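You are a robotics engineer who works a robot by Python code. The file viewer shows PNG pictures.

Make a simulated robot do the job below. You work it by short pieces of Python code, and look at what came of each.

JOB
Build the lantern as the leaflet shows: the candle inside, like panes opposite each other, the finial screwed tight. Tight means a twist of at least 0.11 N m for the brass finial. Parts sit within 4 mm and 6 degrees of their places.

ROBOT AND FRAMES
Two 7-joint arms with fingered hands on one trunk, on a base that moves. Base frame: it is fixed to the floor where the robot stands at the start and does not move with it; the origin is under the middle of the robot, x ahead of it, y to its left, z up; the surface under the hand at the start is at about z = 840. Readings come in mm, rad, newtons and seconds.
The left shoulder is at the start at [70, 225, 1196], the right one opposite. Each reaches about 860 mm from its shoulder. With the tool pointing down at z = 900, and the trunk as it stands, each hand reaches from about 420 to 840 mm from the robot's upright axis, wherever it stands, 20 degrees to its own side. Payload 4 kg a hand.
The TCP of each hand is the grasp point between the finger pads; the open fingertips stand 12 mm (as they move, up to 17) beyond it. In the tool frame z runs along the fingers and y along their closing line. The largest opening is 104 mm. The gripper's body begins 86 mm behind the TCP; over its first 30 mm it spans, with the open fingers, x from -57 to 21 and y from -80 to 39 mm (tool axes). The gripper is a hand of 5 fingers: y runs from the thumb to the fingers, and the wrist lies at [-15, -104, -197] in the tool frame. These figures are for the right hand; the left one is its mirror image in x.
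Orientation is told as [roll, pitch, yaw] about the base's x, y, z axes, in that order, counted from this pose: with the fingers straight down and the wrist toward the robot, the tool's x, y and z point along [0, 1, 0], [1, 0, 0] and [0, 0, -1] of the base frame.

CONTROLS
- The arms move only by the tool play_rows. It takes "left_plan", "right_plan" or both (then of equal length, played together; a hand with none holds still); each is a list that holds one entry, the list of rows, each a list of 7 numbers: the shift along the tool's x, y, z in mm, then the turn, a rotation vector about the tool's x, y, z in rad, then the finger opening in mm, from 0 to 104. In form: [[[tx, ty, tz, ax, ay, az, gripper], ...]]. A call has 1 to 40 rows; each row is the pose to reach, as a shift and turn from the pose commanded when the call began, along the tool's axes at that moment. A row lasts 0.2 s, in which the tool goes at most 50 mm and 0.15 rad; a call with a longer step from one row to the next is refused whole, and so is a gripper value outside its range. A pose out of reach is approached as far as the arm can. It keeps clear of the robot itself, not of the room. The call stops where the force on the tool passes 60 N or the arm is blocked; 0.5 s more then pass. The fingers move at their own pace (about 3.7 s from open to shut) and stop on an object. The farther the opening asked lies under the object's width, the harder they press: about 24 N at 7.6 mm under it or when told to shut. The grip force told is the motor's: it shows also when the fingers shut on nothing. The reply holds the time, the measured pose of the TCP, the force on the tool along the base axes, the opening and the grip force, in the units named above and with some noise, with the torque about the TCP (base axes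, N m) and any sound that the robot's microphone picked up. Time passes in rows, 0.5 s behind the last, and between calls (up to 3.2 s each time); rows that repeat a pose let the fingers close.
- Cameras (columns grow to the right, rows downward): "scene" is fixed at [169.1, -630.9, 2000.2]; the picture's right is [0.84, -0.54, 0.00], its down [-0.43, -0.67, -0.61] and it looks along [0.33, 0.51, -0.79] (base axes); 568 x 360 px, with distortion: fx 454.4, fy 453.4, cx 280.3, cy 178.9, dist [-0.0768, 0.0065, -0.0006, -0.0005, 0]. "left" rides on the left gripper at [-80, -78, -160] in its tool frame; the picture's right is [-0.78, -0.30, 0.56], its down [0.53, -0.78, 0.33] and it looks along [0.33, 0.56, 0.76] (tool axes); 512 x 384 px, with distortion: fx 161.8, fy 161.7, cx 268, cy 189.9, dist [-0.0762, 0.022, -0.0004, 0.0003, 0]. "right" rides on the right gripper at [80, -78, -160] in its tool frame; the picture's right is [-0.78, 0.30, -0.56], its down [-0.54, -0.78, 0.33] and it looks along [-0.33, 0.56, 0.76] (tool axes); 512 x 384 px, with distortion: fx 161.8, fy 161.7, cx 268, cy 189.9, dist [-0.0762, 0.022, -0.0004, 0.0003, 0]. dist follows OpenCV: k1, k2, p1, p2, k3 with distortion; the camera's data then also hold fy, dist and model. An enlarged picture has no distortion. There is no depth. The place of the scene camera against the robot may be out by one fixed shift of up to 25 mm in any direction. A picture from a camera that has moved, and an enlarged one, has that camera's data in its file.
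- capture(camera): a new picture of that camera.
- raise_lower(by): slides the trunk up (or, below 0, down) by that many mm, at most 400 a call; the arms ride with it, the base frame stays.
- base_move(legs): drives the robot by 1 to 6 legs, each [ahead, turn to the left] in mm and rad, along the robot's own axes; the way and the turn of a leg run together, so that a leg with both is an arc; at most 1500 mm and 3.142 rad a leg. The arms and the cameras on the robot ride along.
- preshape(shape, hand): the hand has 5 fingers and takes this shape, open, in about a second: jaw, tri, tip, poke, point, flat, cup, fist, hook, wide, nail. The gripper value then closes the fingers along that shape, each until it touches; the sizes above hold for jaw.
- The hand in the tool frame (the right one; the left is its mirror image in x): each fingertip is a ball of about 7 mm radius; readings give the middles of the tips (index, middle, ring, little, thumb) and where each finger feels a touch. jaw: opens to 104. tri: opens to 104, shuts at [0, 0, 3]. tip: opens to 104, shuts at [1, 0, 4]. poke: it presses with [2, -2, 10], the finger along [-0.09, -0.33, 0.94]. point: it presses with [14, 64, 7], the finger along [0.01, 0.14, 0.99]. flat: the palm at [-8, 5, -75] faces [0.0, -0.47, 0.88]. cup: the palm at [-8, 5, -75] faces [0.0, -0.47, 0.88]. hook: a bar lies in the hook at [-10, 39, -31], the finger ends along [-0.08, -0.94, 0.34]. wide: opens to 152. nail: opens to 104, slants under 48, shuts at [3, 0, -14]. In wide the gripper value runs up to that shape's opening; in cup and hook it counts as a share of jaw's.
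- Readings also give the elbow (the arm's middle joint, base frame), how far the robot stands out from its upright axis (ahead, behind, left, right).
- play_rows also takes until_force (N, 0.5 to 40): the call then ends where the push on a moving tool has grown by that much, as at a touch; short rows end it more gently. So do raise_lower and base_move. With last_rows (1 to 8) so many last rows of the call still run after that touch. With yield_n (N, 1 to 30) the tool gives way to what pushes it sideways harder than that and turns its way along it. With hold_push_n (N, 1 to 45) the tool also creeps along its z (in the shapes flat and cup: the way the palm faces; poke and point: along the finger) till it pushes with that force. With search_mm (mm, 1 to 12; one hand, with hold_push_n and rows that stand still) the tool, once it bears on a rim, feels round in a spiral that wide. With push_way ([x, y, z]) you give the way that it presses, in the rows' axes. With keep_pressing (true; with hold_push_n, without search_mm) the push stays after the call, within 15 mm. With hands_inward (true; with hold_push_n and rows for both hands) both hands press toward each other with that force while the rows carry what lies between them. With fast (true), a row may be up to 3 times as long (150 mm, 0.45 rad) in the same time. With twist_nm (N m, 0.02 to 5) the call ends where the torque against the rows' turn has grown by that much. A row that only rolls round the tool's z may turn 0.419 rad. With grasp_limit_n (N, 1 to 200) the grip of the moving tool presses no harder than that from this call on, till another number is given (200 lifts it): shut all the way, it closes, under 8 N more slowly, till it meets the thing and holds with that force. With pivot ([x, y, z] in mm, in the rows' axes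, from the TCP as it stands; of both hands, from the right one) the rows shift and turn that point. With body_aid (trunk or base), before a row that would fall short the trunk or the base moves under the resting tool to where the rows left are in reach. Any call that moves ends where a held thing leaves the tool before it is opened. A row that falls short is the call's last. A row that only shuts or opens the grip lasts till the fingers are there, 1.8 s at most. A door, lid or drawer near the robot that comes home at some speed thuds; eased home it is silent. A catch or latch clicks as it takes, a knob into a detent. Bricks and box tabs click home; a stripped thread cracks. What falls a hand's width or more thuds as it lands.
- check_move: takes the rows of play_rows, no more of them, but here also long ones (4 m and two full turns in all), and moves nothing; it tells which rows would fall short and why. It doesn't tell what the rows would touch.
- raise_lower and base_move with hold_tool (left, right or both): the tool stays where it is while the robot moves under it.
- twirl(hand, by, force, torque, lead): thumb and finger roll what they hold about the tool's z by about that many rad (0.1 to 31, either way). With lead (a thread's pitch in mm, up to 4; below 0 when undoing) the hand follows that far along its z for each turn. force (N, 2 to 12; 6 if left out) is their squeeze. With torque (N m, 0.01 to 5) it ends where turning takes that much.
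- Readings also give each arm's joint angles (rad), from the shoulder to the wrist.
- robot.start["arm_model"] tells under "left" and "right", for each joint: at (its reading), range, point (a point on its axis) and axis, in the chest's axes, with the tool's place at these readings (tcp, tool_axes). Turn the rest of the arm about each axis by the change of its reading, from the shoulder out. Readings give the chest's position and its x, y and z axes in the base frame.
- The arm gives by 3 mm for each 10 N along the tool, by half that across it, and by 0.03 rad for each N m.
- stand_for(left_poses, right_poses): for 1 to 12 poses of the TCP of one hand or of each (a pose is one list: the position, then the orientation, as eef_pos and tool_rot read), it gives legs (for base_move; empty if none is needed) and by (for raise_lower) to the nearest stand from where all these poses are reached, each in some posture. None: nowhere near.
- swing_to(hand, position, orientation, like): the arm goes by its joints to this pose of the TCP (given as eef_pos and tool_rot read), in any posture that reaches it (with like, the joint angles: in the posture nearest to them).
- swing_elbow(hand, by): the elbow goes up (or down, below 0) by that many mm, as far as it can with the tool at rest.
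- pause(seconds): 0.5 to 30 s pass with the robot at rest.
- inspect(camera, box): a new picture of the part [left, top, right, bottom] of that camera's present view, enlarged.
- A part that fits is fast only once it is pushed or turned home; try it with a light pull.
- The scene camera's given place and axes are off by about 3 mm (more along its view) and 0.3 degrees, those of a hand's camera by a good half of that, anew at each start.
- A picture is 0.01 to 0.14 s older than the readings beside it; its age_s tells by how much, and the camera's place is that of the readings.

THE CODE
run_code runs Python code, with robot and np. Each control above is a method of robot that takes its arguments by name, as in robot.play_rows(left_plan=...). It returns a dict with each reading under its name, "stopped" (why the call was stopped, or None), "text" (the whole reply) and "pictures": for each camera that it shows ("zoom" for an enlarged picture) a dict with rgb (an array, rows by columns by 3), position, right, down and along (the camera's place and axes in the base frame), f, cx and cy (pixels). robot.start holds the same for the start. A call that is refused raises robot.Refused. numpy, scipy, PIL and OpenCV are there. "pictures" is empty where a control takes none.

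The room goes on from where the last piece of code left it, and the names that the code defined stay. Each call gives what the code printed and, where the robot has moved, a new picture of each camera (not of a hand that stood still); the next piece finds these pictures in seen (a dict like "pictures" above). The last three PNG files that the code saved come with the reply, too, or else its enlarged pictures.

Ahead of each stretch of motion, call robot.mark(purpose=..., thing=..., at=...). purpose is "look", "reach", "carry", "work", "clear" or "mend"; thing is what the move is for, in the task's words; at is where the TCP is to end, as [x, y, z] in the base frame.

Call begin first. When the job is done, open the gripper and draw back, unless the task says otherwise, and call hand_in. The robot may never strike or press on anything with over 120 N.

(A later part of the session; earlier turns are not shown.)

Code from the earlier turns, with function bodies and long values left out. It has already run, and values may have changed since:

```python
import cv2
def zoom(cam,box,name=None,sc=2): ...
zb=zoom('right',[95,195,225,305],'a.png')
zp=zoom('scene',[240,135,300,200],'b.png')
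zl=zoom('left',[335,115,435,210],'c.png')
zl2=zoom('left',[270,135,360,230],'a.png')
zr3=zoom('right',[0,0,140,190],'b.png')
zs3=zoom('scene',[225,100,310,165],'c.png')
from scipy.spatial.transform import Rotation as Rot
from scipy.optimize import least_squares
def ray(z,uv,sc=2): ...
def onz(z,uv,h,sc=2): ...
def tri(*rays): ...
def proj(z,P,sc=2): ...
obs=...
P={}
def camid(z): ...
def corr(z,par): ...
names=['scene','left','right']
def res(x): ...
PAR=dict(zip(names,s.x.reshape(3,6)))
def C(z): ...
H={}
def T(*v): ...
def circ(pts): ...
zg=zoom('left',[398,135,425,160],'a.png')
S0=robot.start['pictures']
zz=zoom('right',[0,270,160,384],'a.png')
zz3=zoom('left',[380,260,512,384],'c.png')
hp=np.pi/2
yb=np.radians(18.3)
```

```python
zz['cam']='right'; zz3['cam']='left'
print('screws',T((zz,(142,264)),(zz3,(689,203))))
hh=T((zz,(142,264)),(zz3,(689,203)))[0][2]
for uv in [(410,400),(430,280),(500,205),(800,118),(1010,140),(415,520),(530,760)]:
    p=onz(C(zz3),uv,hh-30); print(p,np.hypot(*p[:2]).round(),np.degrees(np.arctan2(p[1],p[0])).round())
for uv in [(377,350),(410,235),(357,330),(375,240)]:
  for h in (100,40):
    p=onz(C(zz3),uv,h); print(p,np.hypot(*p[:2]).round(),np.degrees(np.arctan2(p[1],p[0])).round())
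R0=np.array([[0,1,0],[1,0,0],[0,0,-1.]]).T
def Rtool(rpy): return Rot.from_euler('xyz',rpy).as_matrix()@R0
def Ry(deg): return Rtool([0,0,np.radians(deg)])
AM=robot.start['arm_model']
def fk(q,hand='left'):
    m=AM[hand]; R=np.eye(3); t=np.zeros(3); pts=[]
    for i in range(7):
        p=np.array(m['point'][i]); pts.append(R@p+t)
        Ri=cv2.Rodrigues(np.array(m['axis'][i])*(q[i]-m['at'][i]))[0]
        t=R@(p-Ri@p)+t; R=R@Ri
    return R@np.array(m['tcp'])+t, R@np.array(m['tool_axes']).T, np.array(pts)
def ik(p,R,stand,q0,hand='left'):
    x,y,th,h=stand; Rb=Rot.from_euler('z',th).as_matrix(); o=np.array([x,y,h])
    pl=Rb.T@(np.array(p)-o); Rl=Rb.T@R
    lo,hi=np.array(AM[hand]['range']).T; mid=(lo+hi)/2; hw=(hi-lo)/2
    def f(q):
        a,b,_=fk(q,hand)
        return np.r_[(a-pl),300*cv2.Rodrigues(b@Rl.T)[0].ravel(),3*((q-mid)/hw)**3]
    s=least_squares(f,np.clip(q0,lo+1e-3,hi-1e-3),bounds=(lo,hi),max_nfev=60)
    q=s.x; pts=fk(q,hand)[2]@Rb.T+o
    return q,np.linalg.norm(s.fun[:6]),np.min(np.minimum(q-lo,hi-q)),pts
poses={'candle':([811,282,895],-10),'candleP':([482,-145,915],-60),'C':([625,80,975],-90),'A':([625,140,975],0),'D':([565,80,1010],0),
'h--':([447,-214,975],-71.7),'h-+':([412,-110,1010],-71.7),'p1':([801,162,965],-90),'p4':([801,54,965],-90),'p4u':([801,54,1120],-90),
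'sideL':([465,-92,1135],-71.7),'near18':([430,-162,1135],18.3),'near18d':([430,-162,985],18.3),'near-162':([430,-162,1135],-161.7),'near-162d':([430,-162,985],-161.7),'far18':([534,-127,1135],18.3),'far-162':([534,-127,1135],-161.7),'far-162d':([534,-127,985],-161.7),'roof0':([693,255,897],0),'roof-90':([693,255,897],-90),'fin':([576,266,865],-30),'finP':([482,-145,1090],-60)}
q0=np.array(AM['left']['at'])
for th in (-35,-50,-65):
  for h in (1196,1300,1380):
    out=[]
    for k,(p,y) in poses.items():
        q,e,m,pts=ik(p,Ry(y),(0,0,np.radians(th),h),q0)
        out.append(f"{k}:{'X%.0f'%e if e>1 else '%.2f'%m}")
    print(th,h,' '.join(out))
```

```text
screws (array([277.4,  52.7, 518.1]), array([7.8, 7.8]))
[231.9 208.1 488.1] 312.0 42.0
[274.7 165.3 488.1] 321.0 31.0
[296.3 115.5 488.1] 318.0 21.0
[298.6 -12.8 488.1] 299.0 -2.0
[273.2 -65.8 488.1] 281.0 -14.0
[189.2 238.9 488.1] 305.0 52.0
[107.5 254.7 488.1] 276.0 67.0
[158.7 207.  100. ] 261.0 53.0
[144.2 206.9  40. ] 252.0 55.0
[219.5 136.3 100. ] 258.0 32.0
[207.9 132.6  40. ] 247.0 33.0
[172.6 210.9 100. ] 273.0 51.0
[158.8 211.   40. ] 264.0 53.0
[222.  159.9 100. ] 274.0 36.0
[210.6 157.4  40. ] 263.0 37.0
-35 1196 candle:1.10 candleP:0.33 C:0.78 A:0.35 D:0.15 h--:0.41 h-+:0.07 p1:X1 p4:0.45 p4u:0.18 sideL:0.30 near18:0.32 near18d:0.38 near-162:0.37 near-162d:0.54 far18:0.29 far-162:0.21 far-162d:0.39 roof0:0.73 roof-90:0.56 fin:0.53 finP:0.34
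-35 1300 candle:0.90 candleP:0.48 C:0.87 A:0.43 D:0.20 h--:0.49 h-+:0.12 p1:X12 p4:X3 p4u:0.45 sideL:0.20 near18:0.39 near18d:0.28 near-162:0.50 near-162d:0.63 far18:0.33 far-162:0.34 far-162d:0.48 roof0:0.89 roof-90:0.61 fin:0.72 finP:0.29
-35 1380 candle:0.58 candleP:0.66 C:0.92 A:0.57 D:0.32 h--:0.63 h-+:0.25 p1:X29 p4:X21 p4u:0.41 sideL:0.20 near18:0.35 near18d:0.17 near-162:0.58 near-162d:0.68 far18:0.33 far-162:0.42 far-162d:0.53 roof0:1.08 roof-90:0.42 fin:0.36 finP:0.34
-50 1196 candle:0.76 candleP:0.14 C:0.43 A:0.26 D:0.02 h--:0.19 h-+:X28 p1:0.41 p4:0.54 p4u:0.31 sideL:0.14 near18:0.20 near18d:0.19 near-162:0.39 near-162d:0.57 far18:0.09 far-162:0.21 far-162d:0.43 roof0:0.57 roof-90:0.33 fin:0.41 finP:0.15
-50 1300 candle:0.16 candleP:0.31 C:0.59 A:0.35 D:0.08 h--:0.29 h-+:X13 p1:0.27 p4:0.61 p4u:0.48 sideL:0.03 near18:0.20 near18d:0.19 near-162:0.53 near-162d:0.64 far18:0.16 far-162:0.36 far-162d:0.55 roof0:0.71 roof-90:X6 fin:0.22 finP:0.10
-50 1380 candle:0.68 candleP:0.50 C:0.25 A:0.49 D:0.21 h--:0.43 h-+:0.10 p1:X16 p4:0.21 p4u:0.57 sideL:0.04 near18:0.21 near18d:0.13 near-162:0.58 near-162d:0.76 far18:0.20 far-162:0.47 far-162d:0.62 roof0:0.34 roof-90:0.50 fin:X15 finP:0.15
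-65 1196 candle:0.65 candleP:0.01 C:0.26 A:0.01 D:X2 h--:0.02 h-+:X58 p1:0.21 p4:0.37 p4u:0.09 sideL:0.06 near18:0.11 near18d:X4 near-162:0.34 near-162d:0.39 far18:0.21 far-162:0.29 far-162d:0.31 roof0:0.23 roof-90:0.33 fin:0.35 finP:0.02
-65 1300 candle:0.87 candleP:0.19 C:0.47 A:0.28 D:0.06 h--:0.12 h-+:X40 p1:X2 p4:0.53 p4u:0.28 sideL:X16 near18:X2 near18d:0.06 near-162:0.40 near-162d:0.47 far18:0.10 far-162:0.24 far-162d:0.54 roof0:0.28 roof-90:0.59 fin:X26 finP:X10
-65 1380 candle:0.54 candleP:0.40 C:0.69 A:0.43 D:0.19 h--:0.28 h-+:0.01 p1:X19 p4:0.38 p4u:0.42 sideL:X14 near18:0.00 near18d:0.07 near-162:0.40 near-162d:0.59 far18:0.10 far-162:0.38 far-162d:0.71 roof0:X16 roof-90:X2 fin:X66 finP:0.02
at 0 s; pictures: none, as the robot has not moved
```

```python
print('screws',T((zz,(142,264)),(zz3,(523,310))),T((zz,(646,371)),(zz3,(989,203))))
hh=T((zz,(142,264)),(zz3,(523,310)))[0][2]
for uv in [(410,400),(430,280),(500,205),(800,118),(1010,140),(415,520),(530,760)]:
    p=onz(C(zz3),uv,hh-30); print(p,np.hypot(*p[:2]).round(),np.degrees(np.arctan2(p[1],p[0])).round())
def Rt(yaw,tilt=0): return Ry(yaw)@Rot.from_euler('y',np.radians(tilt)).as_matrix()
print(Rt(-90,25).round(2).tolist())
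poses={'candle':([811,282,895],0,0),'candleU':([811,282,1080],0,0),'candleP':([482,-145,915],-60,0),'C':([625,80,975],-90,0),'A':([625,140,975],0,0),'D':([565,80,1010],0,0),
'h--':([447,-214,975],-71.7,0),'h-+':([412,-110,1010],-71.7,0),'p1':([801,162,965],-90,25),'p4':([801,54,965],-90,25),'p4u':([801,54,1120],-90,25),
'sideL':([465,-92,1135],-71.7,25),'sideLd':([465,-92,985],-71.7,25),'sideR':([499,-197,1135],-71.7,25),'near18':([430,-162,1135],18.3,25),'near18d':([430,-162,985],18.3,25),'near-162':([430,-162,1135],-161.7,25),'near-162d':([430,-162,985],-161.7,25),'far18':([534,-127,1135],18.3,25),'far-162':([534,-127,1135],-161.7,25),'far-162d':([534,-127,985],-161.7,25),'roof0':([693,255,897],0,0),'roof-90':([693,255,897],-90,0),'fin':([576,266,865],-30,0),'finP':([482,-145,1090],-60,0)}
for th in (-15,-22):
  for h in (1196,1280):
    out=[]
    for k,(p,y,t) in poses.items():
        q,e,m,pts=ik(p,Rt(y,t),(0,0,np.radians(th),h),q0)
        out.append(f"{k}:{'X%.0f'%e if e>1 else '%.2f'%m}/{pts[3][2]:.0f}")
    print(th,h,' '.join(out))
    print(ik([560,-380,1000],Rt(75),(0,0,np.radians(th),h),np.array(AM['right']['at']),'right'))
```

```text
screws (array([199.4, 117.6, 256.2]), array([0.2, 0.2])) (array([ 199. , -114.3,  256.8]), array([0.1, 0.1]))
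[161.3 207.9 226.2] 263.0 52.0
[218.1 151.1 226.2] 265.0 35.0
[246.8  85.  226.2] 261.0 19.0
[249.9 -85.3 226.2] 264.0 -19.0
[ 216.1 -155.6  226.2] 266.0 -36.0
[104.7 248.9 226.2] 270.0 67.0
[ -3.8 269.8 226.2] 270.0 91.0
[[0.91, 0.0, 0.42], [0.0, -1.0, 0.0], [0.42, 0.0, -0.91]]
-15 1196 candle:0.83/1061 candleU:0.76/1191 candleP:0.63/1088 C:0.71/1129 A:0.55/1116 D:0.40/1178 h--:0.72/1141 h-+:0.35/1171 p1:0.71/1116 p4:0.73/1115 p4u:0.64/1208 sideL:0.38/1296 sideLd:0.30/1167 sideR:0.67/1294 near18:0.14/1391 near18d:0.14/1290 near-162:0.56/1197 near-162d:0.70/1107 far18:0.17/1365 far-162:0.39/1212 far-162d:0.53/1124 roof0:0.86/1072 roof-90:0.51/1112 fin:0.64/1122 finP:0.64/1237
(array([ 1.4,  0.6, -1.2,  0.9,  1.9, -1.5, -1.3]), np.float64(0.018197021245258165), np.float64(0.4874828887796905), array([[  27.3, -167.8, 1196.1],
       [   9.2, -235.4, 1196.1],
       [  73.8, -309.4, 1183.4],
       [ 239.5, -469.7, 1159.5],
       [ 338.8, -487.6, 1168. ],
       [ 547.5, -484.8, 1197.2],
       [ 556. , -452.8, 1153.3]]))
-15 1280 candle:0.63/1138 candleU:0.88/1229 candleP:0.74/1093 C:0.79/1166 A:0.64/1164 D:0.43/1169 h--:0.70/1149 h-+:0.38/1175 p1:0.57/1163 p4:0.60/1161 p4u:0.74/1239 sideL:0.31/1318 sideLd:0.36/1143 sideR:0.68/1314 near18:0.15/1425 near18d:0.14/1296 near-162:0.65/1230 near-162d:0.76/1143 far18:0.22/1402 far-162:0.48/1245 far-162d:0.59/1162 roof0:0.89/1067 roof-90:0.43/1159 fin:0.79/1101 finP:0.60/1254
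(array([ 1.3,  0.5, -1.1,  0.9,  1.8, -1.4, -1.4]), np.float64(0.015243220638353807), np.float64(0.5602097442725598), array([[  27.3, -167.8, 1280.1],
       [   9.2, -235.4, 1280.1],
       [  73.3, -306.2, 1253.6],
       [ 237.9, -459.3, 1197.2],
       [ 336.8, -480. , 1192.2],
       [ 547.5, -484.8, 1197.2],
       [ 556. , -452.8, 1153.3]]))
-22 1196 candle:0.92/1060 candleU:0.66/1164 candleP:0.52/1091 C:0.73/1131 A:0.49/1151 D:0.30/1186 h--:0.61/1140 h-+:0.25/1171 p1:0.80/1108 p4:0.89/1105 p4u:0.72/1198 sideL:0.28/1293 sideLd:0.20/1168 sideR:0.64/1295 near18:0.15/1406 near18d:0.23/1308 near-162:0.58/1191 near-162d:0.73/1104 far18:0.18/1382 far-162:0.42/1205 far-162d:0.57/1119 roof0:0.84/1109 roof-90:0.54/1111 fin:0.58/1238 finP:0.53/1236
(array([ 1.5,  0.3, -1.2,  0.6,  1.9, -1.6, -1.4]), np.float64(0.035665412713389695), np.float64(0.43756139608697153), array([[   6.7, -169.9, 1196.1],
       [ -19.6, -234.8, 1196.1],
       [  55.2, -298.8, 1185.5],
       [ 242.4, -434.4, 1167.5],
       [ 339.2, -463.3, 1172.6],
       [ 547.5, -484.7, 1197.2],
       [ 556. , -452.8, 1153.3]]))
-22 1280 candle:0.82/1110 candleU:0.80/1207 candleP:0.63/1093 C:0.82/1170 A:0.54/1182 D:0.33/1224 h--:0.67/1148 h-+:0.28/1178 p1:0.79/1153 p4:0.84/1145 p4u:0.82/1231 sideL:0.20/1317 sideLd:0.27/1137 sideR:0.57/1317 near18:0.21/1442 near18d:0.23/1316 near-162:0.67/1226 near-162d:0.79/1141 far18:0.24/1420 far-162:0.51/1240 far-162d:0.62/1157 roof0:0.94/1087 roof-90:0.58/1152 fin:0.73/1230 finP:0.49/1255
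(array([ 1.3,  0.3, -1.1,  0.6,  1.8, -1.5, -1.5]), np.float64(0.044282351925807296), np.float64(0.5098654276777748), array([[   6.7, -169.9, 1280.1],
       [ -19.6, -234.8, 1280.1],
       [  55.5, -294.8, 1256.2],
       [ 243.5, -421.4, 1207.7],
       [ 339. , -453.8, 1198.5],
       [ 547.4, -484.7, 1197.2],
       [ 556. , -452.8, 1153.3]]))
at 0 s; pictures: none, as the robot has not moved
```

```python
from scipy.spatial.transform import Slerp
ST=dict(robot.start)
def upd(r,show=True,hand='left'):
    for k,v in r.items():
        if k!='pictures': ST[k]=v
    if show:
        h=hand
        print('t',r.get('clock'),'stop',r['stopped'],'| pos',r.get(h+'_eef_pos'),'rot',np.degrees(r.get(h+'_tool_rot')).round(1),'F',r.get(h+'_contact_force'),'M',r.get(h+'_torque'),'gap',r.get(h+'_finger_gap'),'grip',r.get(h+'_grip_force'))
        known=set(robot.start.keys())
        for l in r['text'].split('\n'):
            if l.split(':')[0] not in known: print('   ',l)
    return r
def pose(hand='left'): return np.array(ST[hand+'_eef_pos'],float),Rtool(ST[hand+'_tool_rot'])
robot.mark(purpose='reach',thing='candle',at=[811,282,895])
r=upd(robot.base_move(legs=[[0,-0.27]]))
print(r['text'])
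for i in range(3):
    c=robot.capture(camera='left'); print(c['text'], c['pictures']['left']['position'], c['pictures']['left']['along'].tolist())
```

```text
t 1.5 stop None | pos [586.0, 137.7, 1127.3] rot [  0.    0.  -15.5] F [0.5, 0.6, -0.1] M [-0.02, 0.04, 0.03] gap 103.9 grip 0.1
clock: 1.5
left_eef_pos: [586.0, 137.7, 1127.3]
left_tool_rot: [0.0, 0.0, -0.271]
left_contact_force: [0.5, 0.6, -0.1]
left_torque: [-0.02, 0.04, 0.03]
left_finger_gap: 103.9
left_grip_force: 0.1
left_shape: jaw
left_fingertips: [[-5.0, 57.3, 2.9], [11.6, 58.6, 4.0], [28.0, 60.4, -0.1], [42.8, 57.1, -19.0], [0.0, -59.8, 2.1]]
left_joint angles: [1.065, 0.836, -0.431, 1.986, 0.983, -1.904, 0.628]
left_elbow: [393.5, 371.1, 1102.7]
right_eef_pos: [461.2, -342.8, 1076.8]
right_tool_rot: [-0.001, 0.0, -0.273]
right_contact_force: [-0.4, -0.2, 0.2]
right_torque: [0.01, 0.0, -0.01]
right_finger_gap: 103.9
right_grip_force: 0.1
right_shape: jaw
right_fingertips: [[5.5, 57.9, 3.1], [-11.1, 58.8, 3.6], [-28.0, 60.1, 0.0], [-43.5, 56.8, -19.7], [-0.4, -59.3, 1.9]]
right_joint angles: [1.473, 0.927, -1.192, 2.037, 1.086, -1.548, 1.031]
right_elbow: [140.6, -537.9, 1182.2]
trunk travel left (down, up): [-691.0, 249.0]
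robot x, y, heading: [-4.4, -4.0, -0.272]
stands out: [612.0, 270.0, 546.0, 551.0]
chest position: [0.0, 0.8, 1195.0]
chest axes: [[0.9629, -0.2699, -0.0001], [0.2699, 0.9629, -0.0008], [0.0003, 0.0007, 1.0]]
taken [ 489.3   81.1 1285.7] [0.6236, 0.1738, -0.7622]
taken [ 489.3   81.1 1285.7] [0.6236, 0.1738, -0.7622]
taken [ 489.3   81.1 1285.7] [0.6236, 0.1738, -0.7622]
at 2 s; pictures: scene, right, left
```

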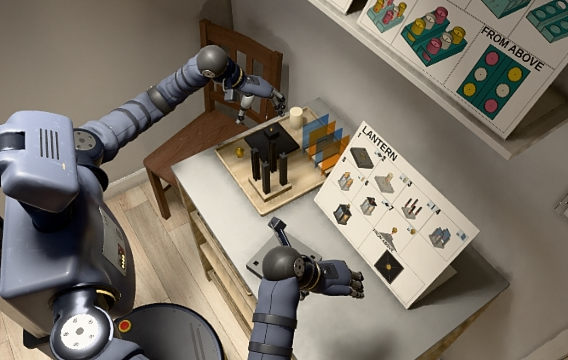

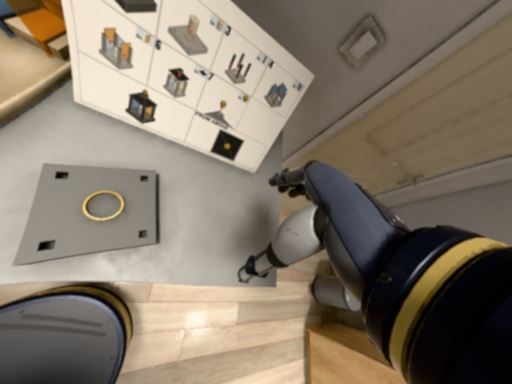

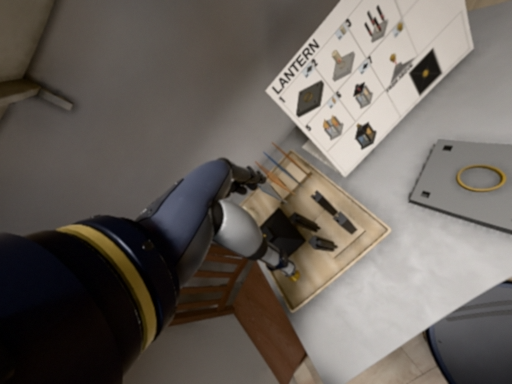

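```python
def look(cam,Pt,half,name=None):
    c=robot.capture(camera=cam)['pictures'][cam]; c['cam']=cam
    cc=C(c); uv=proj(cc,Pt,1)
    ds=[proj(cc,np.array(Pt)+half*d,1)-uv for d in (cc['right'],cc['down'])]
    r=max(np.abs(ds).max(),4); Hh,W=c['rgb'].shape[:2]
    box=[max(0,uv[0]-r),max(0,uv[1]-r),min(W,uv[0]+r),min(Hh,uv[1]+r)]
    z=zoom(cam,[int(round(b)) for b in box],name); z['cam']=cam; z['t']=ST['clock']
    return z
z6=look('left',[595,110,999],55,'a.png')
z7=look('left',[470,-120,864],85,'b.png')
z8=look('right',[482,-145,864],85,'c.png')
for k in P:
    if k[0] in 'ABCD': print(k,proj(C(z6),P[k]))
for k in P:
    if k[0] in 'bh': print(k,proj(C(z7),P[k]),proj(C(z8),P[k]))
```

```text
B++ [408.8 676.2]
B+- [496.6 594.7]
B-- [582.1 692.8]
B-+ [493.2 777.5]
A++ [162.  369.8]
A+- [236.1 292.5]
A-- [303.8 369.8]
A-+ [227.  447.2]
C++ [437.1  96.8]
C+- [517.2  14.3]
C-- [596.8  86.5]
C-+ [512.  169.3]
D++ [729.2 382.3]
D+- [825.8 291.8]
D-- [928.  385.4]
D-+ [828.5 473.6]
b-+ [1016.9  705.5] [-179.9  842. ]
b+- [328.8  -4.6] [924.  103.4]
b++ [107.9 430. ] [ 9.5 43.2]
h4a [835.9 588.1] [-13.1 664.7]
h4b [859.3 540.1] [ 99.  652.2]
h4c [963.1 565.1] [ 85.8 724.2]
h4d [934.5 616.4] [-28.9 739.2]
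h2a [351.9  79.8] [799.8 142.9]
h2b [375.5  40.3] [859.3 145.1]
h2c [438.7  47. ] [859.1 189.5]
h1a [188.5 407.2] [ 98.2 106.4]
h1b [208.  368.9] [199.9 112.7]
h1c [267.8 384.4] [192.9 169.4]
h1d [248.9 423.1] [ 91.5 165.4]
at 2 s; pictures: a.png, b.png, c.png
```

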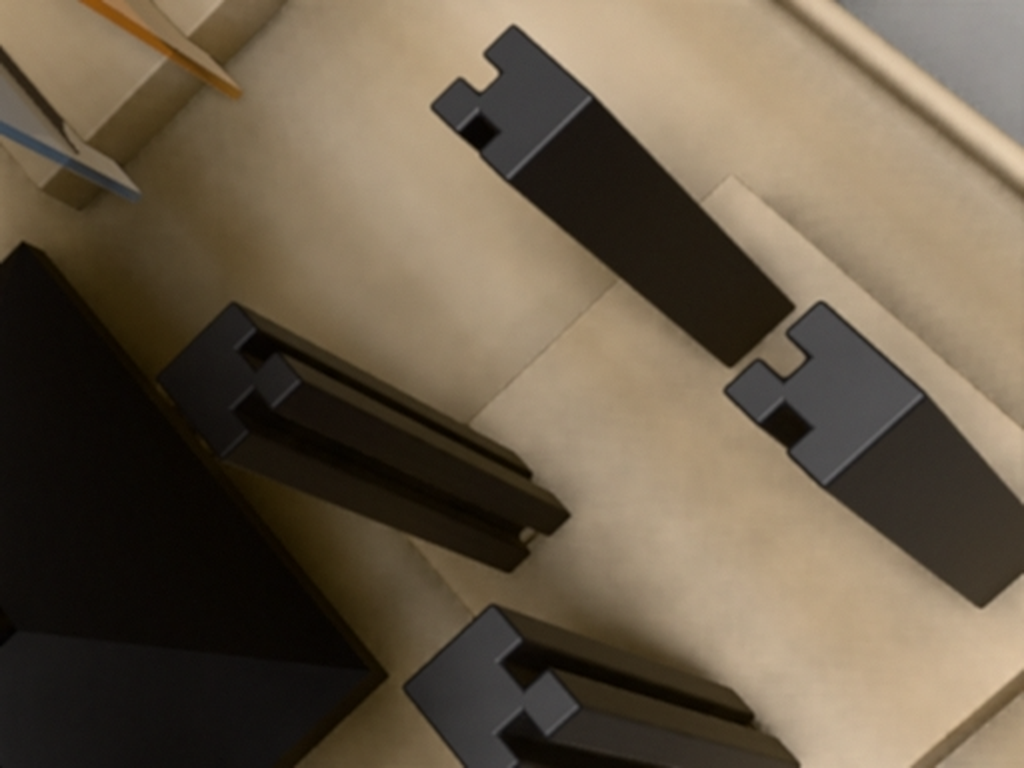

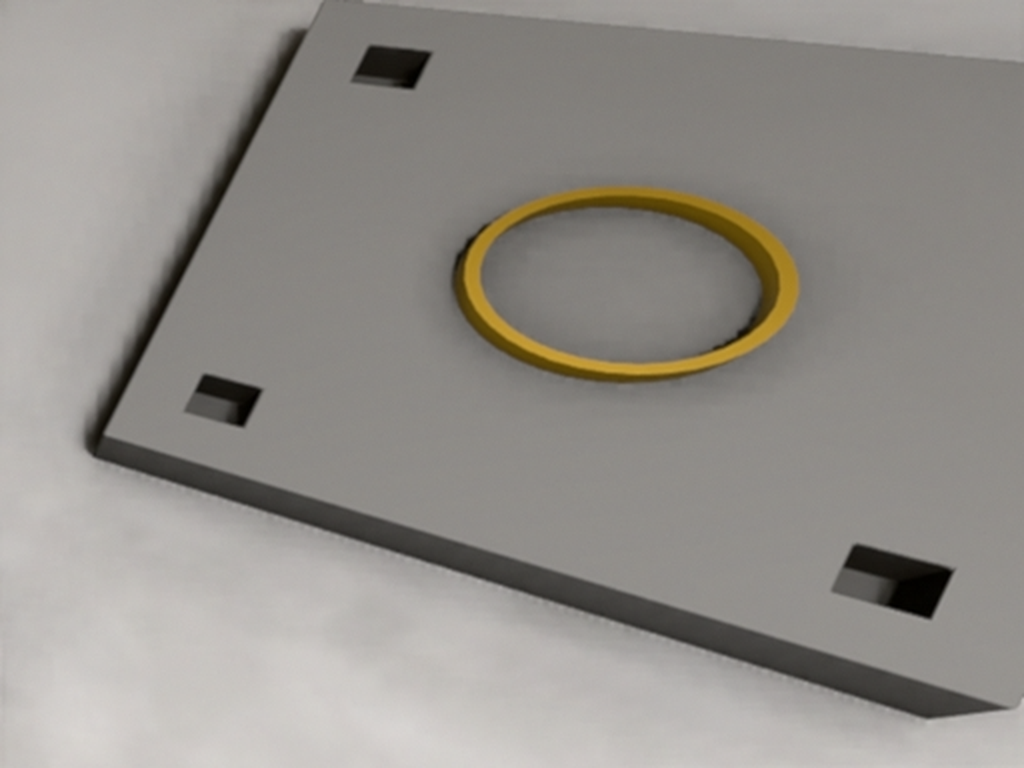

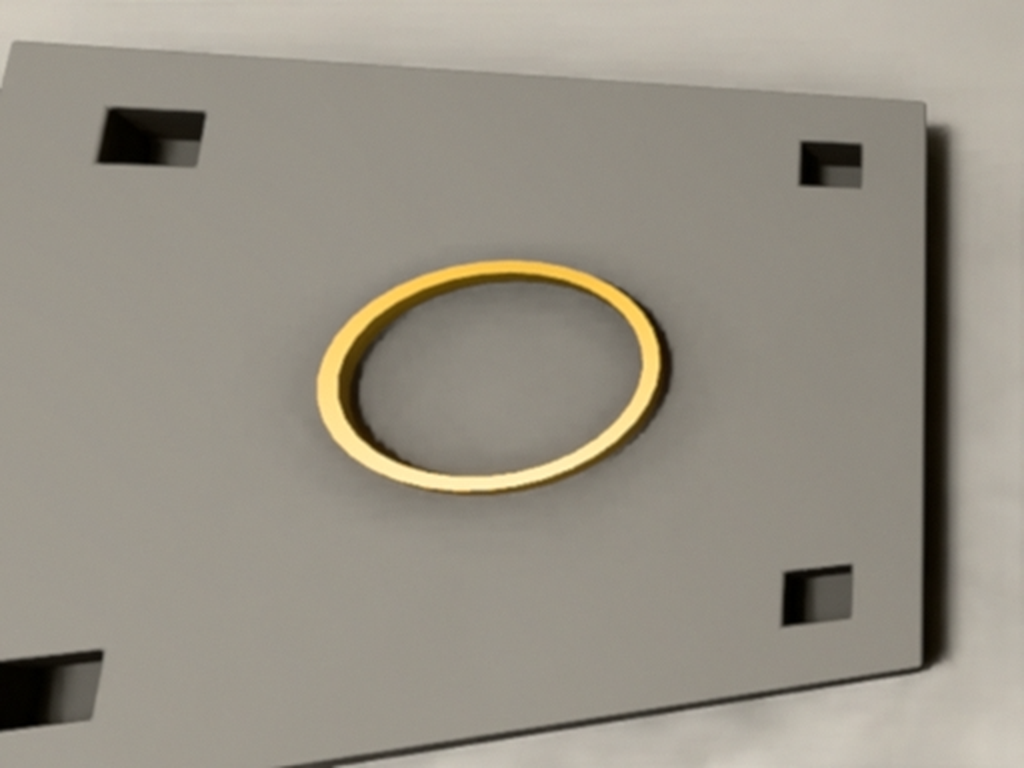

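```python
def add(z,d):
    for k,uv in d.items(): obs.setdefault(k,[]).append((z,uv))
add(z6,{'B++':(402,687),'B+-':(493,603),'B--':(580,705),'A++':(158,379),'A+-':(233,301),'A--':(300,381),'A-+':(222,458),'C++':(430,106),'C+-':(513,23),'C--':(592,97),'C-+':(508,180),'D++':(723,391),'D+-':(821,299),'D--':(924,395),'D-+':(825,486)})
add(z7,{'b-+':(1013,707),'b++':(104,434),'h4a':(831,592),'h4b':(854,542),'h4c':(957,568),'h4d':(933,620),'h2a':(350,82),'h2b':(370,44),'h2c':(434,50),'h2d':(414,89),'h1a':(184,411),'h1b':(204,373),'h1c':(264,388),'h1d':(244,427)})
add(z8,{'b++':(13,41),'b+-':(925,102),'b--':(922,665),'h4b':(104,650),'h4c':(91,720),'h2a':(800,141),'h2b':(862,143),'h2c':(862,188),'h2d':(799,187),'h1a':(106,106),'h1b':(207,110),'h1c':(196,167),'h1d':(95,164),'h3a':(783,572),'h3b':(853,564),'h3c':(851,618),'h3d':(781,628)})
add(zb,{'b--':(817,675),'h2d':(813,232),'h3a':(739,572),'h3b':(787,571),'h3c':(779,623),'h3d':(730,625)})
def shot(z): return (camid(z),z.get('t',0.0))
SH={}
def C(z,own=True):
    c=corr(z,PAR[camid(z)])
    if own and shot(z) in SH: c=corr(c,SH[shot(z)])
    return c
def BA():
    global PAR,SH
    keys=[k for k in obs if len(obs[k])>1]
    shots=sorted({shot(z) for k in keys for z,_ in obs[k] if camid(z)!='scene'})
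    X0=np.array([tri(*[ray(C(z),uv) for z,uv in obs[k]])[0] for k in keys])
    groups={}
    for i,k in enumerate(keys):
        for z,uv in obs[k]:
            g=groups.setdefault(id(z),[z,[],[]]); g[1].append(i); g[2].append(uv)
    ns=len(shots)
    def f(x):
        par=dict(zip(names,x[:18].reshape(3,6))); sh=dict(zip(shots,x[18:18+6*ns].reshape(-1,6))); X=x[18+6*ns:].reshape(-1,3)+X0
        r=[]
        for z,idx,uv in groups.values():
            c=corr(z,par[camid(z)])
            if camid(z)!='scene': c=corr(c,sh[shot(z)])
            r.append(((proj(c,X[idx])-np.array(uv))/max(1.5,z['f']/(500 if camid(z)!='scene' else 2000))).ravel())
        for n in names: r+= [par[n][:3]/(15 if n=='scene' else np.array([1.3,1.3,2.5])),par[n][3:]/np.radians(.25 if n=='scene' else .15)]
        for s_ in shots: r+=[sh[s_][:3]/.35,sh[s_][3:]/.001]
        return np.concatenate(r)
    s=least_squares(f,np.zeros(18+6*ns+X0.size),loss='soft_l1',x_scale=[1,1,1,.002,.002,.002]*(3+ns)+[1]*X0.size,max_nfev=30)
    x=s.x; PAR=dict(zip(names,x[:18].reshape(3,6))); SH=dict(zip(shots,x[18:18+6*ns].reshape(-1,6)))
    P.update(zip(keys,x[18+6*ns:].reshape(-1,3)+X0))
    for n,v in list(PAR.items())+list(SH.items()): print(n,v[:3],np.degrees(v[3:]).round(2).tolist())
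    print('rms',np.std(s.fun))
BA()
def summary():
    for k in 'ABCD': print(k,np.mean([P[k+s] for s in('++','+-','--','-+')],0))
    for i,k in zip('1234',['++','+-','--','-+']): H[k]=np.mean([P['h'+i+s] for s in 'abcd'],0); print(k,H[k])
    print('centre',sum(H.values())/4,'wick',P['wick'],'stud',P['stud'],'fin',P['fin'])
summary()
for h in (868,870,872):
    print(h,circ([onz(C(z7),uv,h) for uv in [(481,272),(620,195),(779,283),(630,364)]]),circ([onz(C(z8),uv,h) for uv in [(339,388),(510,273),(643,360),(475,477)]]))

def path(wps,hand='left',v=45,w=0.13,blend=40,n=None,start=None,g0=None):
    """wps: list of (pos,R,grip). Rounded corners, eased ends. Returns list of (pos,R,grip)."""
    p0,Rs=start or pose(hand)
    ps=[p0]+[np.array(a[0],float) for a in wps]; Rl=[Rs]+[a[1] for a in wps]; gs=[a[2] for a in wps]
    dur=[max(np.linalg.norm(ps[i+1]-ps[i])/v,Rot.from_matrix(Rl[i].T@Rl[i+1]).magnitude()/w,(wps[i][3] if len(wps[i])>3 else .3)) for i in range(len(wps))]
    t=np.r_[0,np.cumsum(dur)]; sl=Slerp(t,Rot.from_matrix(np.array(Rl))); ps=np.array(ps)
    lin=lambda s: np.array([np.interp(s,t,ps[:,j]) for j in range(3)])
    def at(s):
        for i in range(1,len(t)-1):
            la=np.linalg.norm(ps[i]-ps[i-1]); lb=np.linalg.norm(ps[i+1]-ps[i])
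            if min(la,lb)<1e-3: continue
            b=min(blend,la/2,lb/2); ta=t[i]-dur[i-1]*b/la; tb=t[i]+dur[i]*b/lb
            if ta<s<tb:
                u=(s-ta)/(tb-ta); return (1-u)**2*lin(ta)+2*u*(1-u)*ps[i]+u*u*lin(tb)
        return lin(s)
    N=n or int(np.ceil(t[-1]+1.4))
    sp=np.ones(N)
    if N>=5: sp[[0,-1]]=.45; sp[[1,-2]]=.85
    elif N>=3: sp[[0,-1]]=.5
    ss=np.minimum(np.cumsum(sp)/sp.sum()*t[-1],t[-1])
    return [(at(s),sl(s).as_matrix(),gs[min(np.searchsorted(t,s-1e-9)-1,len(gs)-1)]) for s in ss]
def rows(pl,hand='left',start=None):
    p0,Rs=start or pose(hand)
    return [[*map(float,Rs.T@(p-p0)),*map(float,Rot.from_matrix(Rs.T@R).as_rotvec()),float(g)] for p,R,g in pl]
plR=path([([560,-385,1000],Rt(75),40)],'right')
plL=path([([795,275,1010],Rt(0),72),([811,282,950],Rt(0),72)],n=len(plR))
print(len(plR),robot.check_move(left_plan=[rows(plL)],right_plan=[rows(plR,'right')])['text'])
```

```text
scene [-8.6  5.6  6.8] [-0.09, -0.19, 0.09]
left [ 0.3  0.7 -3. ] [0.04, 0.05, 0.06]
right [ 0.1 -1.9  2.4] [0.03, 0.05, 0.03]
('left', 0.0) [ 0.   0.4 -0. ] [-0.04, -0.04, -0.02]
('left', 1.5) [ 0.  -0.3 -0. ] [0.05, 0.05, 0.03]
('right', 0.0) [ 0.1 -0.1  0.1] [0.01, 0.03, 0.01]
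('right', 1.5) [-0.1  0.  -0.1] [-0.01, -0.02, -0.0]
rms 0.4507003366299021
A [625.5 139.8 999.6]
B [565.5 140.1 999.7]
C [625.   79.8 999.5]
D [565.   80.3 999.5]
++ [517.  -74.8 865.5]
+- [ 551.6 -179.3  865.2]
-- [ 447.  -213.8  865. ]
-+ [ 412.5 -109.5  865.7]
centre [ 482.  -144.3  865.3] wick [809.6 281.3 911.6] stud [692.2 254.5 921. ] fin [575.9 265.3 881.2]
868 (array([ 482. , -146.8]), np.float64(46.2), array([-0.1,  0.1, -0.1,  0.1])) (array([ 483. , -143.2]), np.float64(46.1), array([ 0., -0.,  0., -0.]))
870 (array([ 482. , -145.7]), np.float64(46.0), array([-0.1,  0.1, -0.1,  0.1])) (array([ 482.6, -143.7]), np.float64(45.9), array([ 0., -0.,  0., -0.]))
872 (array([ 482.1, -144.6]), np.float64(45.8), array([-0.1,  0.1, -0.1,  0.1])) (array([ 482.2, -144.3]), np.float64(45.6), array([ 0., -0.,  0., -0.]))
14 every row is in reach
left fingertips at the last pose, as now bent (base frame): [[869.0, 274.0, 946.0], [870.0, 291.0, 945.0], [871.0, 308.0, 949.0], [868.0, 323.0, 968.0], [752.0, 280.0, 947.0]]
right fingertips at the last pose, as now bent (base frame): [[569.0, -328.0, 997.0], [585.0, -331.0, 996.0], [602.0, -336.0, 1000.0], [616.0, -342.0, 1019.0], [544.0, -442.0, 998.0]]
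at 2 s; pictures: scene
```

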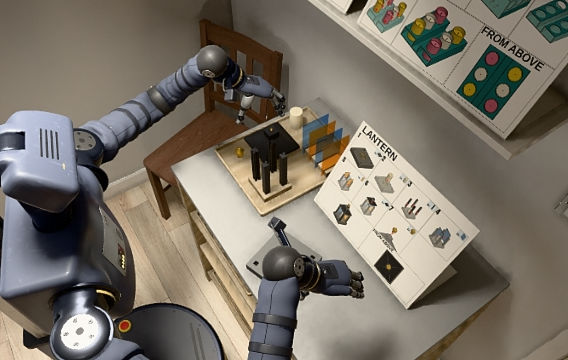

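```python
robot.mark(purpose='reach',thing='candle',at=[810,281,895])
upd(robot.preshape(shape='tri',hand='left')); print(ST['left_fingertips'])
plR=path([([560,-385,1000],Rt(75),40)],'right')
plL=path([([797,275,1010],Rt(0),70),([810,281.3,945],Rt(0),70)],n=len(plR))
upd(robot.play_rows(left_plan=[rows(plL)],right_plan=[rows(plR,'right')])); print(ST['left_fingertips'],ST['right_eef_pos'],ST['left_elbow'],ST['chest position'])
CMD=plL[-1][:2]
z9=look('left',[810,281,910],60,'a.png')
z10=look('scene',[810,281,930],70,'b.png')
```

```text
t 2.4 stop None | pos [585.7, 137.2, 1127.6] rot [  0.    0.  -15.5] F [-0.2, -0.4, 0.2] M [-0.02, -0.03, 0.01] gap 102.0 grip 0.1
[[-8.4, 58.2, 3.1], [9.1, 58.8, 4.1], [25.0, -6.4, -51.9], [37.0, -9.2, -56.9], [0.0, -59.8, 2.1]]
t 5.8 stop None | pos [810.6, 282.2, 943.7] rot [ 0.1  0.2 -0.2] F [-0.3, 0.5, 0.3] M [-0.01, 0.01, -0.03] gap 70.0 grip 0.0
    left joints allow a turn about the tool's z of: [0.698, -1.222]
    right joints allow a turn about the tool's z of: [3.84, -0.524]
[[-9.3, 42.2, 3.9], [9.2, 42.6, 4.2], [25.1, -7.4, -55.1], [36.7, -7.5, -61.9], [0.4, -43.1, 3.5]] [560.0, -384.9, 999.4] [403.0, 339.2, 1082.0] [0.9, -1.4, 1195.4]
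at 6 s; pictures: scene, right, left, a.png, b.png
```

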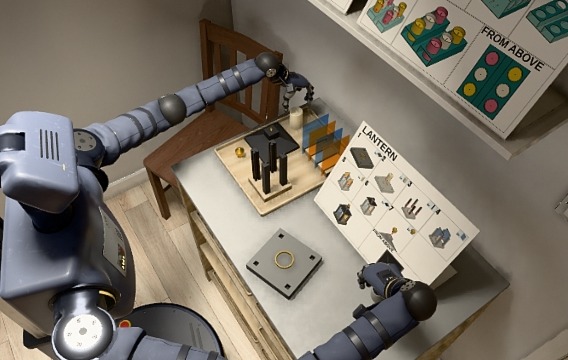

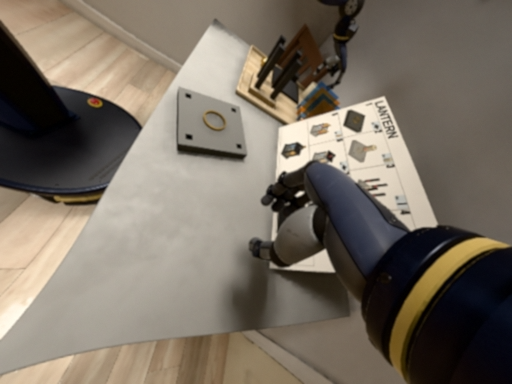

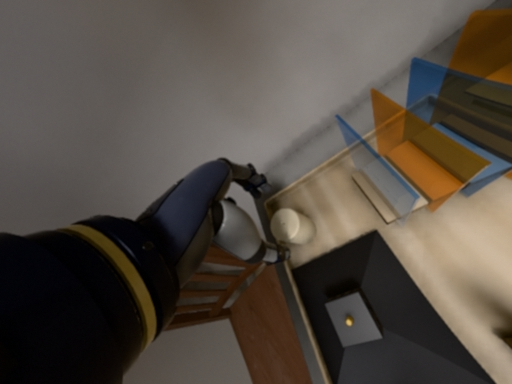

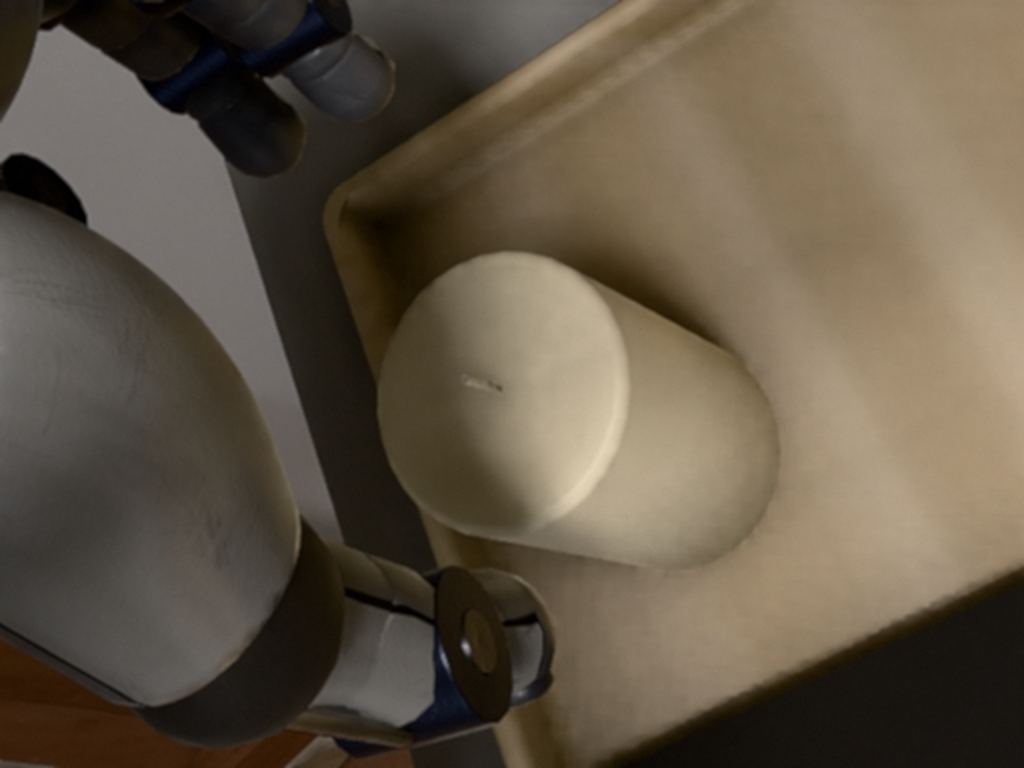

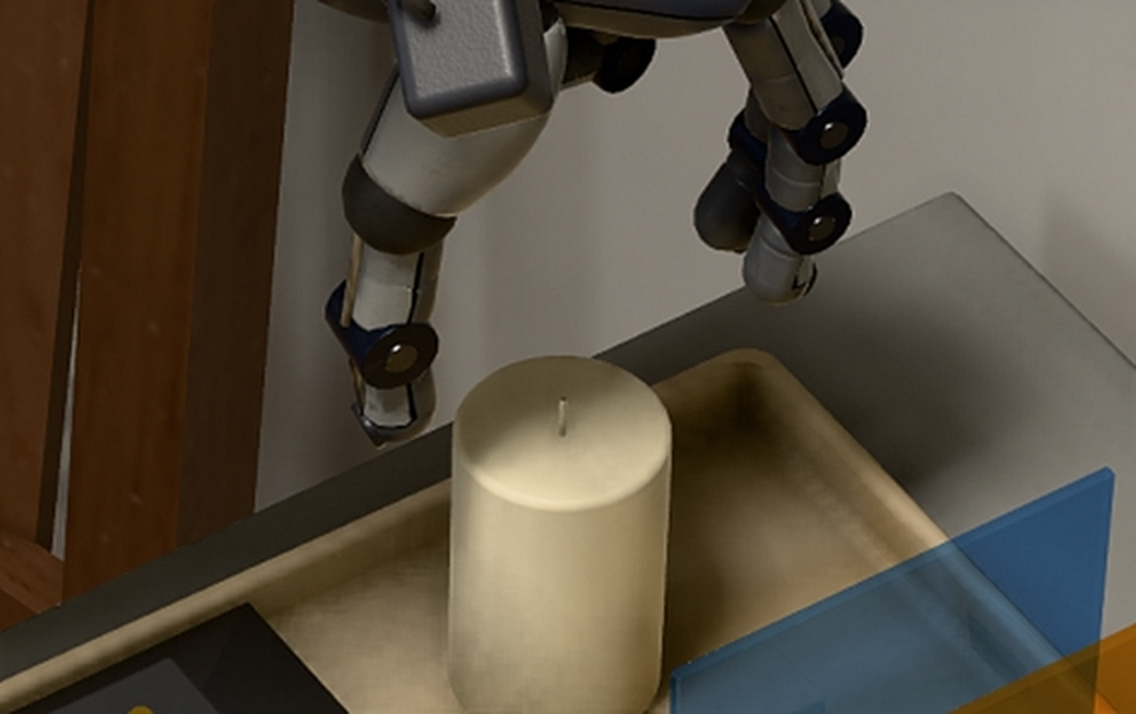

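```python
def tips(hand='left'):
    p,R=pose(hand); return p+np.array(ST[hand+'_fingertips'])@R.T
print(proj(C(z9),tips()),proj(C(z10),tips()), proj(C(z9),P['wick']),proj(C(z10),P['wick']))
z11=look('scene',[482,-145,864],85,'a.png')
z12=look('right',[482,-145,864],80,'b.png')
z13=zoom('left',[290,50,512,360],'c.png'); z13['cam']='left'; z13['t']=ST['clock']
for k in P:
    if k[0] in 'bh': print(k,proj(C(z11),P[k]),proj(C(z12),P[k]))
    if k[0] in 'pRHs': print(k,proj(C(z13),P[k]))
```

```text
[[ 360.9   83.4]
 [ 272.5  143.6]
 [ -32.8  407.1]
 [-149.7  445.6]
 [ 502.   649.1]] [[771.2 271.5]
 [719.9 218.2]
 [473.   36.1]
 [440.  -24.8]
 [384.9 403.7]] [500.7 383.5] [564.  432.2]
p1n [657.2 364.2]
p1f [455.9 169.8]
p2n [837.3 280.5]
p2f [543.7 103.6]
p3n [1068.9  171.5]
p3f [651.1  23.8]
p4n [1414.6   15.2]
p4f [780.2 -72.7]
p1nb [617.7 434.3]
p2nb [694.7 401.4]
p3nb [783.4 363.9]
p4nb [885.3 320.6]
stud [492.5 669.4]
R-- [789.9 755.3]
R-+ [463.5 847.4]
R++ [348.4 534.6]
R+- [552.9 440.4]
H-- [575.8 708.2]
H-+ [480.1 730.4]
H++ [431.3 618.4]
H+- [509.7 589.3]
b-+ [131.4 393.5] [123.7 -18.2]
b+- [1005.7  305.3] [883.9 746.5]
b++ [522.4 -27.4] [799.1 226.1]
h4a [244.5 346.9] [268.4  79.5]
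h4b [284.2 376.5] [270.9 126.4]
h4c [250.  413.8] [202.1 101.9]
h4d [210.  384.2] [199.9  54.5]
h2a [884.6 283.6] [815.2 635.8]
h2b [926.5 311.5] [823.6 681.7]
h2c [896.  349.3] [772.  672.7]
h1a [530.   35.7] [757.6 248.5]
h1b [570.1  64.7] [763.1 291.7]
h1c [538.4  99.8] [714.  276.1]
h1d [498.6  71. ] [708.7 232.4]
h2d [853.1 320.9] [763.5 624.7]
b-- [623.6 765.1] [137.9 616.3]
h3a [602.8 616.2] [290.7 528.7]
h3b [647.1 648.3] [294.3 585.7]
h3c [612.8 684.9] [220.5 563.6]
h3d [568.9 654.3] [216.8 508.2]
at 6 s; pictures: a.png, b.png, c.png
```

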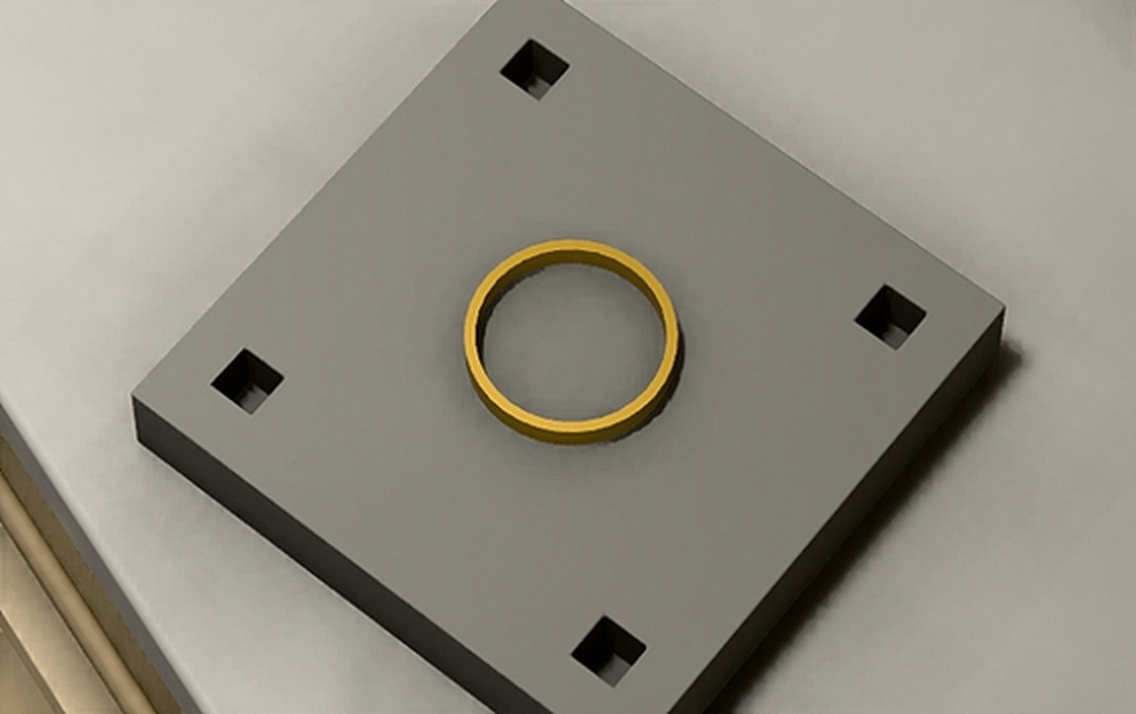

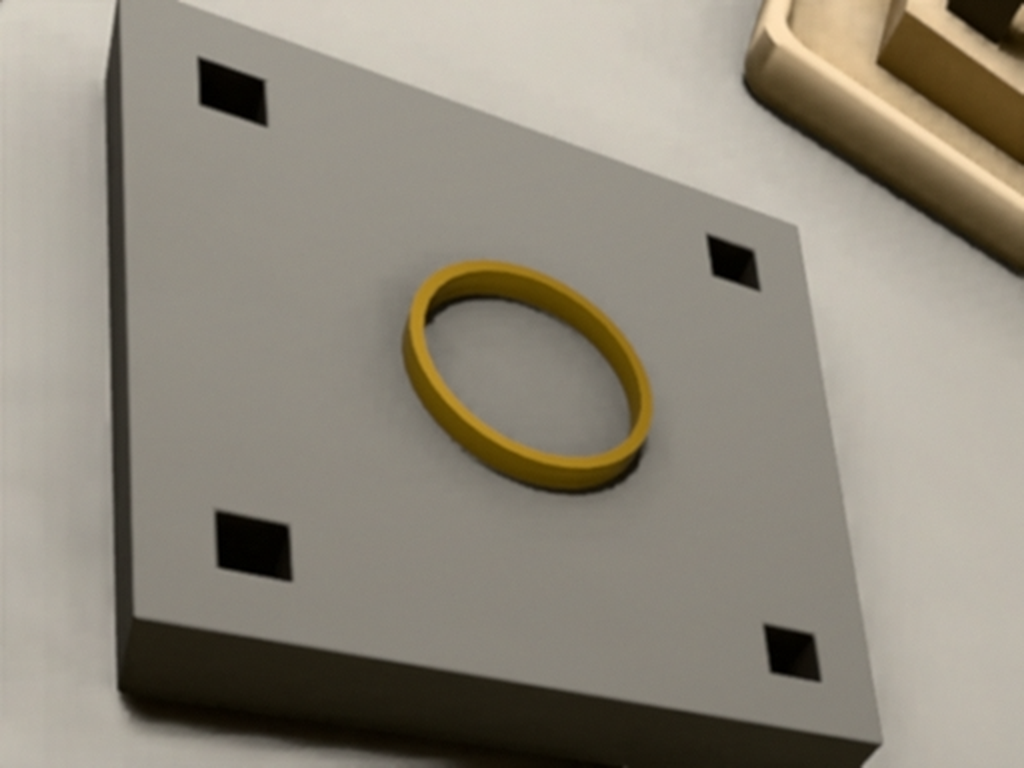

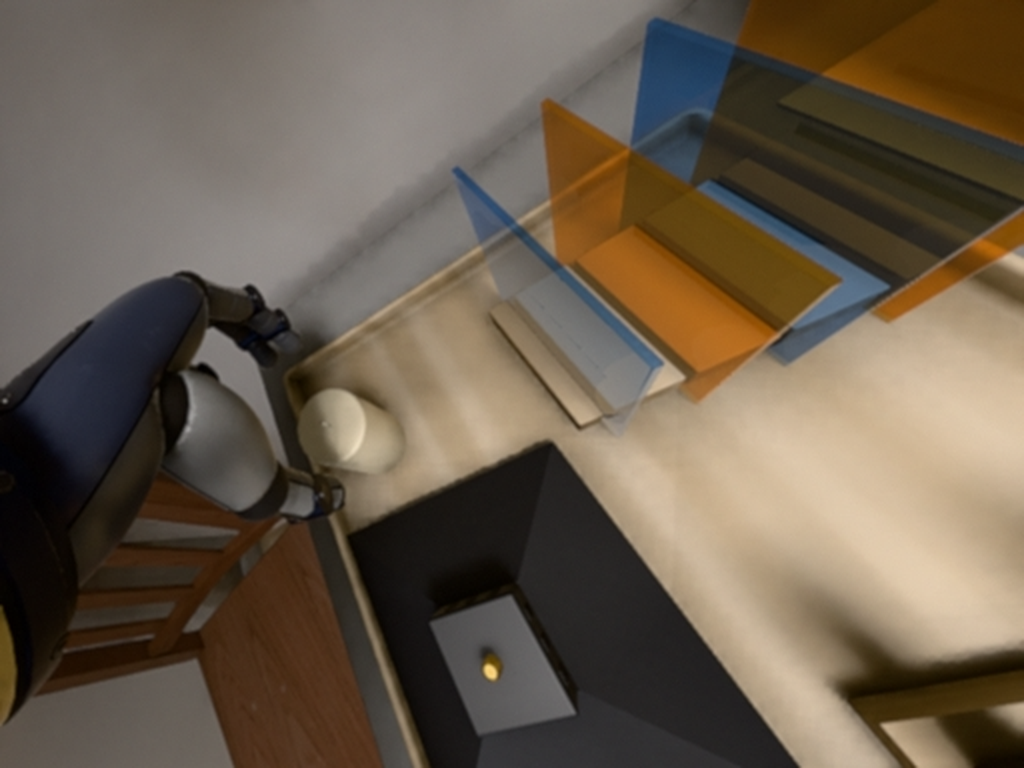

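```python
add(z11,{'b-+':(132,395),'b+-':(1005,306),'h4a':(245,347),'h4b':(285,378),'h4c':(250,414),'h4d':(210,384),'h2a':(885,283),'h2b':(927,313),'h2c':(895,350),'h2d':(853,320),'h1a':(531,37),'h1b':(571,66),'h1c':(538,100),'h1d':(499,71),'h3a':(604,614),'h3b':(647,647),'h3c':(613,687),'h3d':(570,654)})
add(z12,{'b+-':(883,744),'b++':(798,227),'b--':(135,616),'h4a':(266,80),'h4b':(269,128),'h4c':(199,103),'h4d':(197,56),'h2a':(814,633),'h2b':(822,683),'h2c':(770,673),'h2d':(763,624),'h1a':(755,249),'h1b':(761,292),'h1c':(712,275),'h1d':(706,232),'h3a':(290,525),'h3b':(293,582),'h3c':(217,568),'h3d':(215,510)})
add(z13,{'p1n':(659,365),'p1f':(455,168),'p2n':(839,282),'p2f':(546,101),'p3f':(653,20),'p1nb':(619,434),'p2nb':(696,402),'p3nb':(785,364),'p4nb':(887,321),'H--':(577,713),'H-+':(479,734),'H++':(429,622),'H+-':(512,593),'R++':(346,536),'R+-':(551,440)})
add(z9,{'wick':(501,389),'wtop':(465,379)}); add(z10,{'wick':(563,435),'wtop':(563,399)})
BA(); summary()
print(circ([onz(C(z9),uv,911) for uv in [(377,410),(515,251),(631,385),(495,538)]]))
print(circ([onz(C(z11),uv,872) for uv in [(477,335),(570,251),(666,335),(572,421)]]))
def go(wps,extra=0,hand='left',show=True,pk={},start=None,**kw):
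    global CMD
    st=start or CMD
    pl=path(wps,hand,start=st,**pk); pl+= [pl[-1]]*extra
    return play(pl,hand,show,st,**kw)
def play(pl,hand='left',show=True,start=None,**kw):
    global CMD
    st=start or CMD
    r=robot.play_rows(**{hand+'_plan':[rows(pl,hand,st)]},**kw); upd(r,show,hand)
    if r['stopped'] or kw.get('hold_push_n') or kw.get('yield_n'): CMD=pose(hand)
    else:
        CMD=pl[-1][:2]; p,R=pose(hand)
        if show: print('    err',p-CMD[0],np.degrees(Rot.from_matrix(R@CMD[1].T).as_rotvec()))
    return r
```

```text
scene [-8.2  7.2  7.2] [-0.01, -0.21, 0.05]
left [ 1.1  0.5 -3.7] [0.08, 0.01, 0.04]
right [ 0.6 -1.3  2.2] [0.11, 0.05, 0.06]
('left', 0.0) [ 0.   0.5 -0.1] [-0.02, -0.04, -0.02]
('left', 1.5) [-0.1 -0.2 -0. ] [0.05, 0.03, 0.03]
('left', 5.8) [ 0.2 -0.1  0.1] [-0.0, 0.01, -0.0]
('right', 0.0) [ 0.2 -0.  -0. ] [0.01, 0.03, -0.0]
('right', 1.5) [-0.2 -0.  -0. ] [0.0, -0.02, -0.01]
('right', 5.8) [ 0.  -0.   0.1] [-0.0, 0.0, 0.02]
rms 0.4514628780279426
A [ 624.9  139.1 1000.6]
B [ 565.1  139.4 1000.7]
C [ 624.5   79.1 1000.5]
D [ 564.6   79.7 1000.3]
++ [516.8 -75.3 866.3]
+- [ 551.4 -179.6  866.1]
-- [ 447.1 -214.2  865.9]
-+ [ 412.5 -109.9  866.3]
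centre [ 482.  -144.7  866.1] wick [807.9 279.7 913.8] stud [691.5 253.6 922.5] fin [575.4 264.3 882.7]
(array([809.1, 281.5]), np.float64(45.1), array([ 0.1, -0.1,  0.1, -0.1]))
(array([ 482.5, -144.5]), np.float64(45.2), array([ 0., -0.,  0., -0.]))
at 6 s; pictures: none, as the robot has not moved
```

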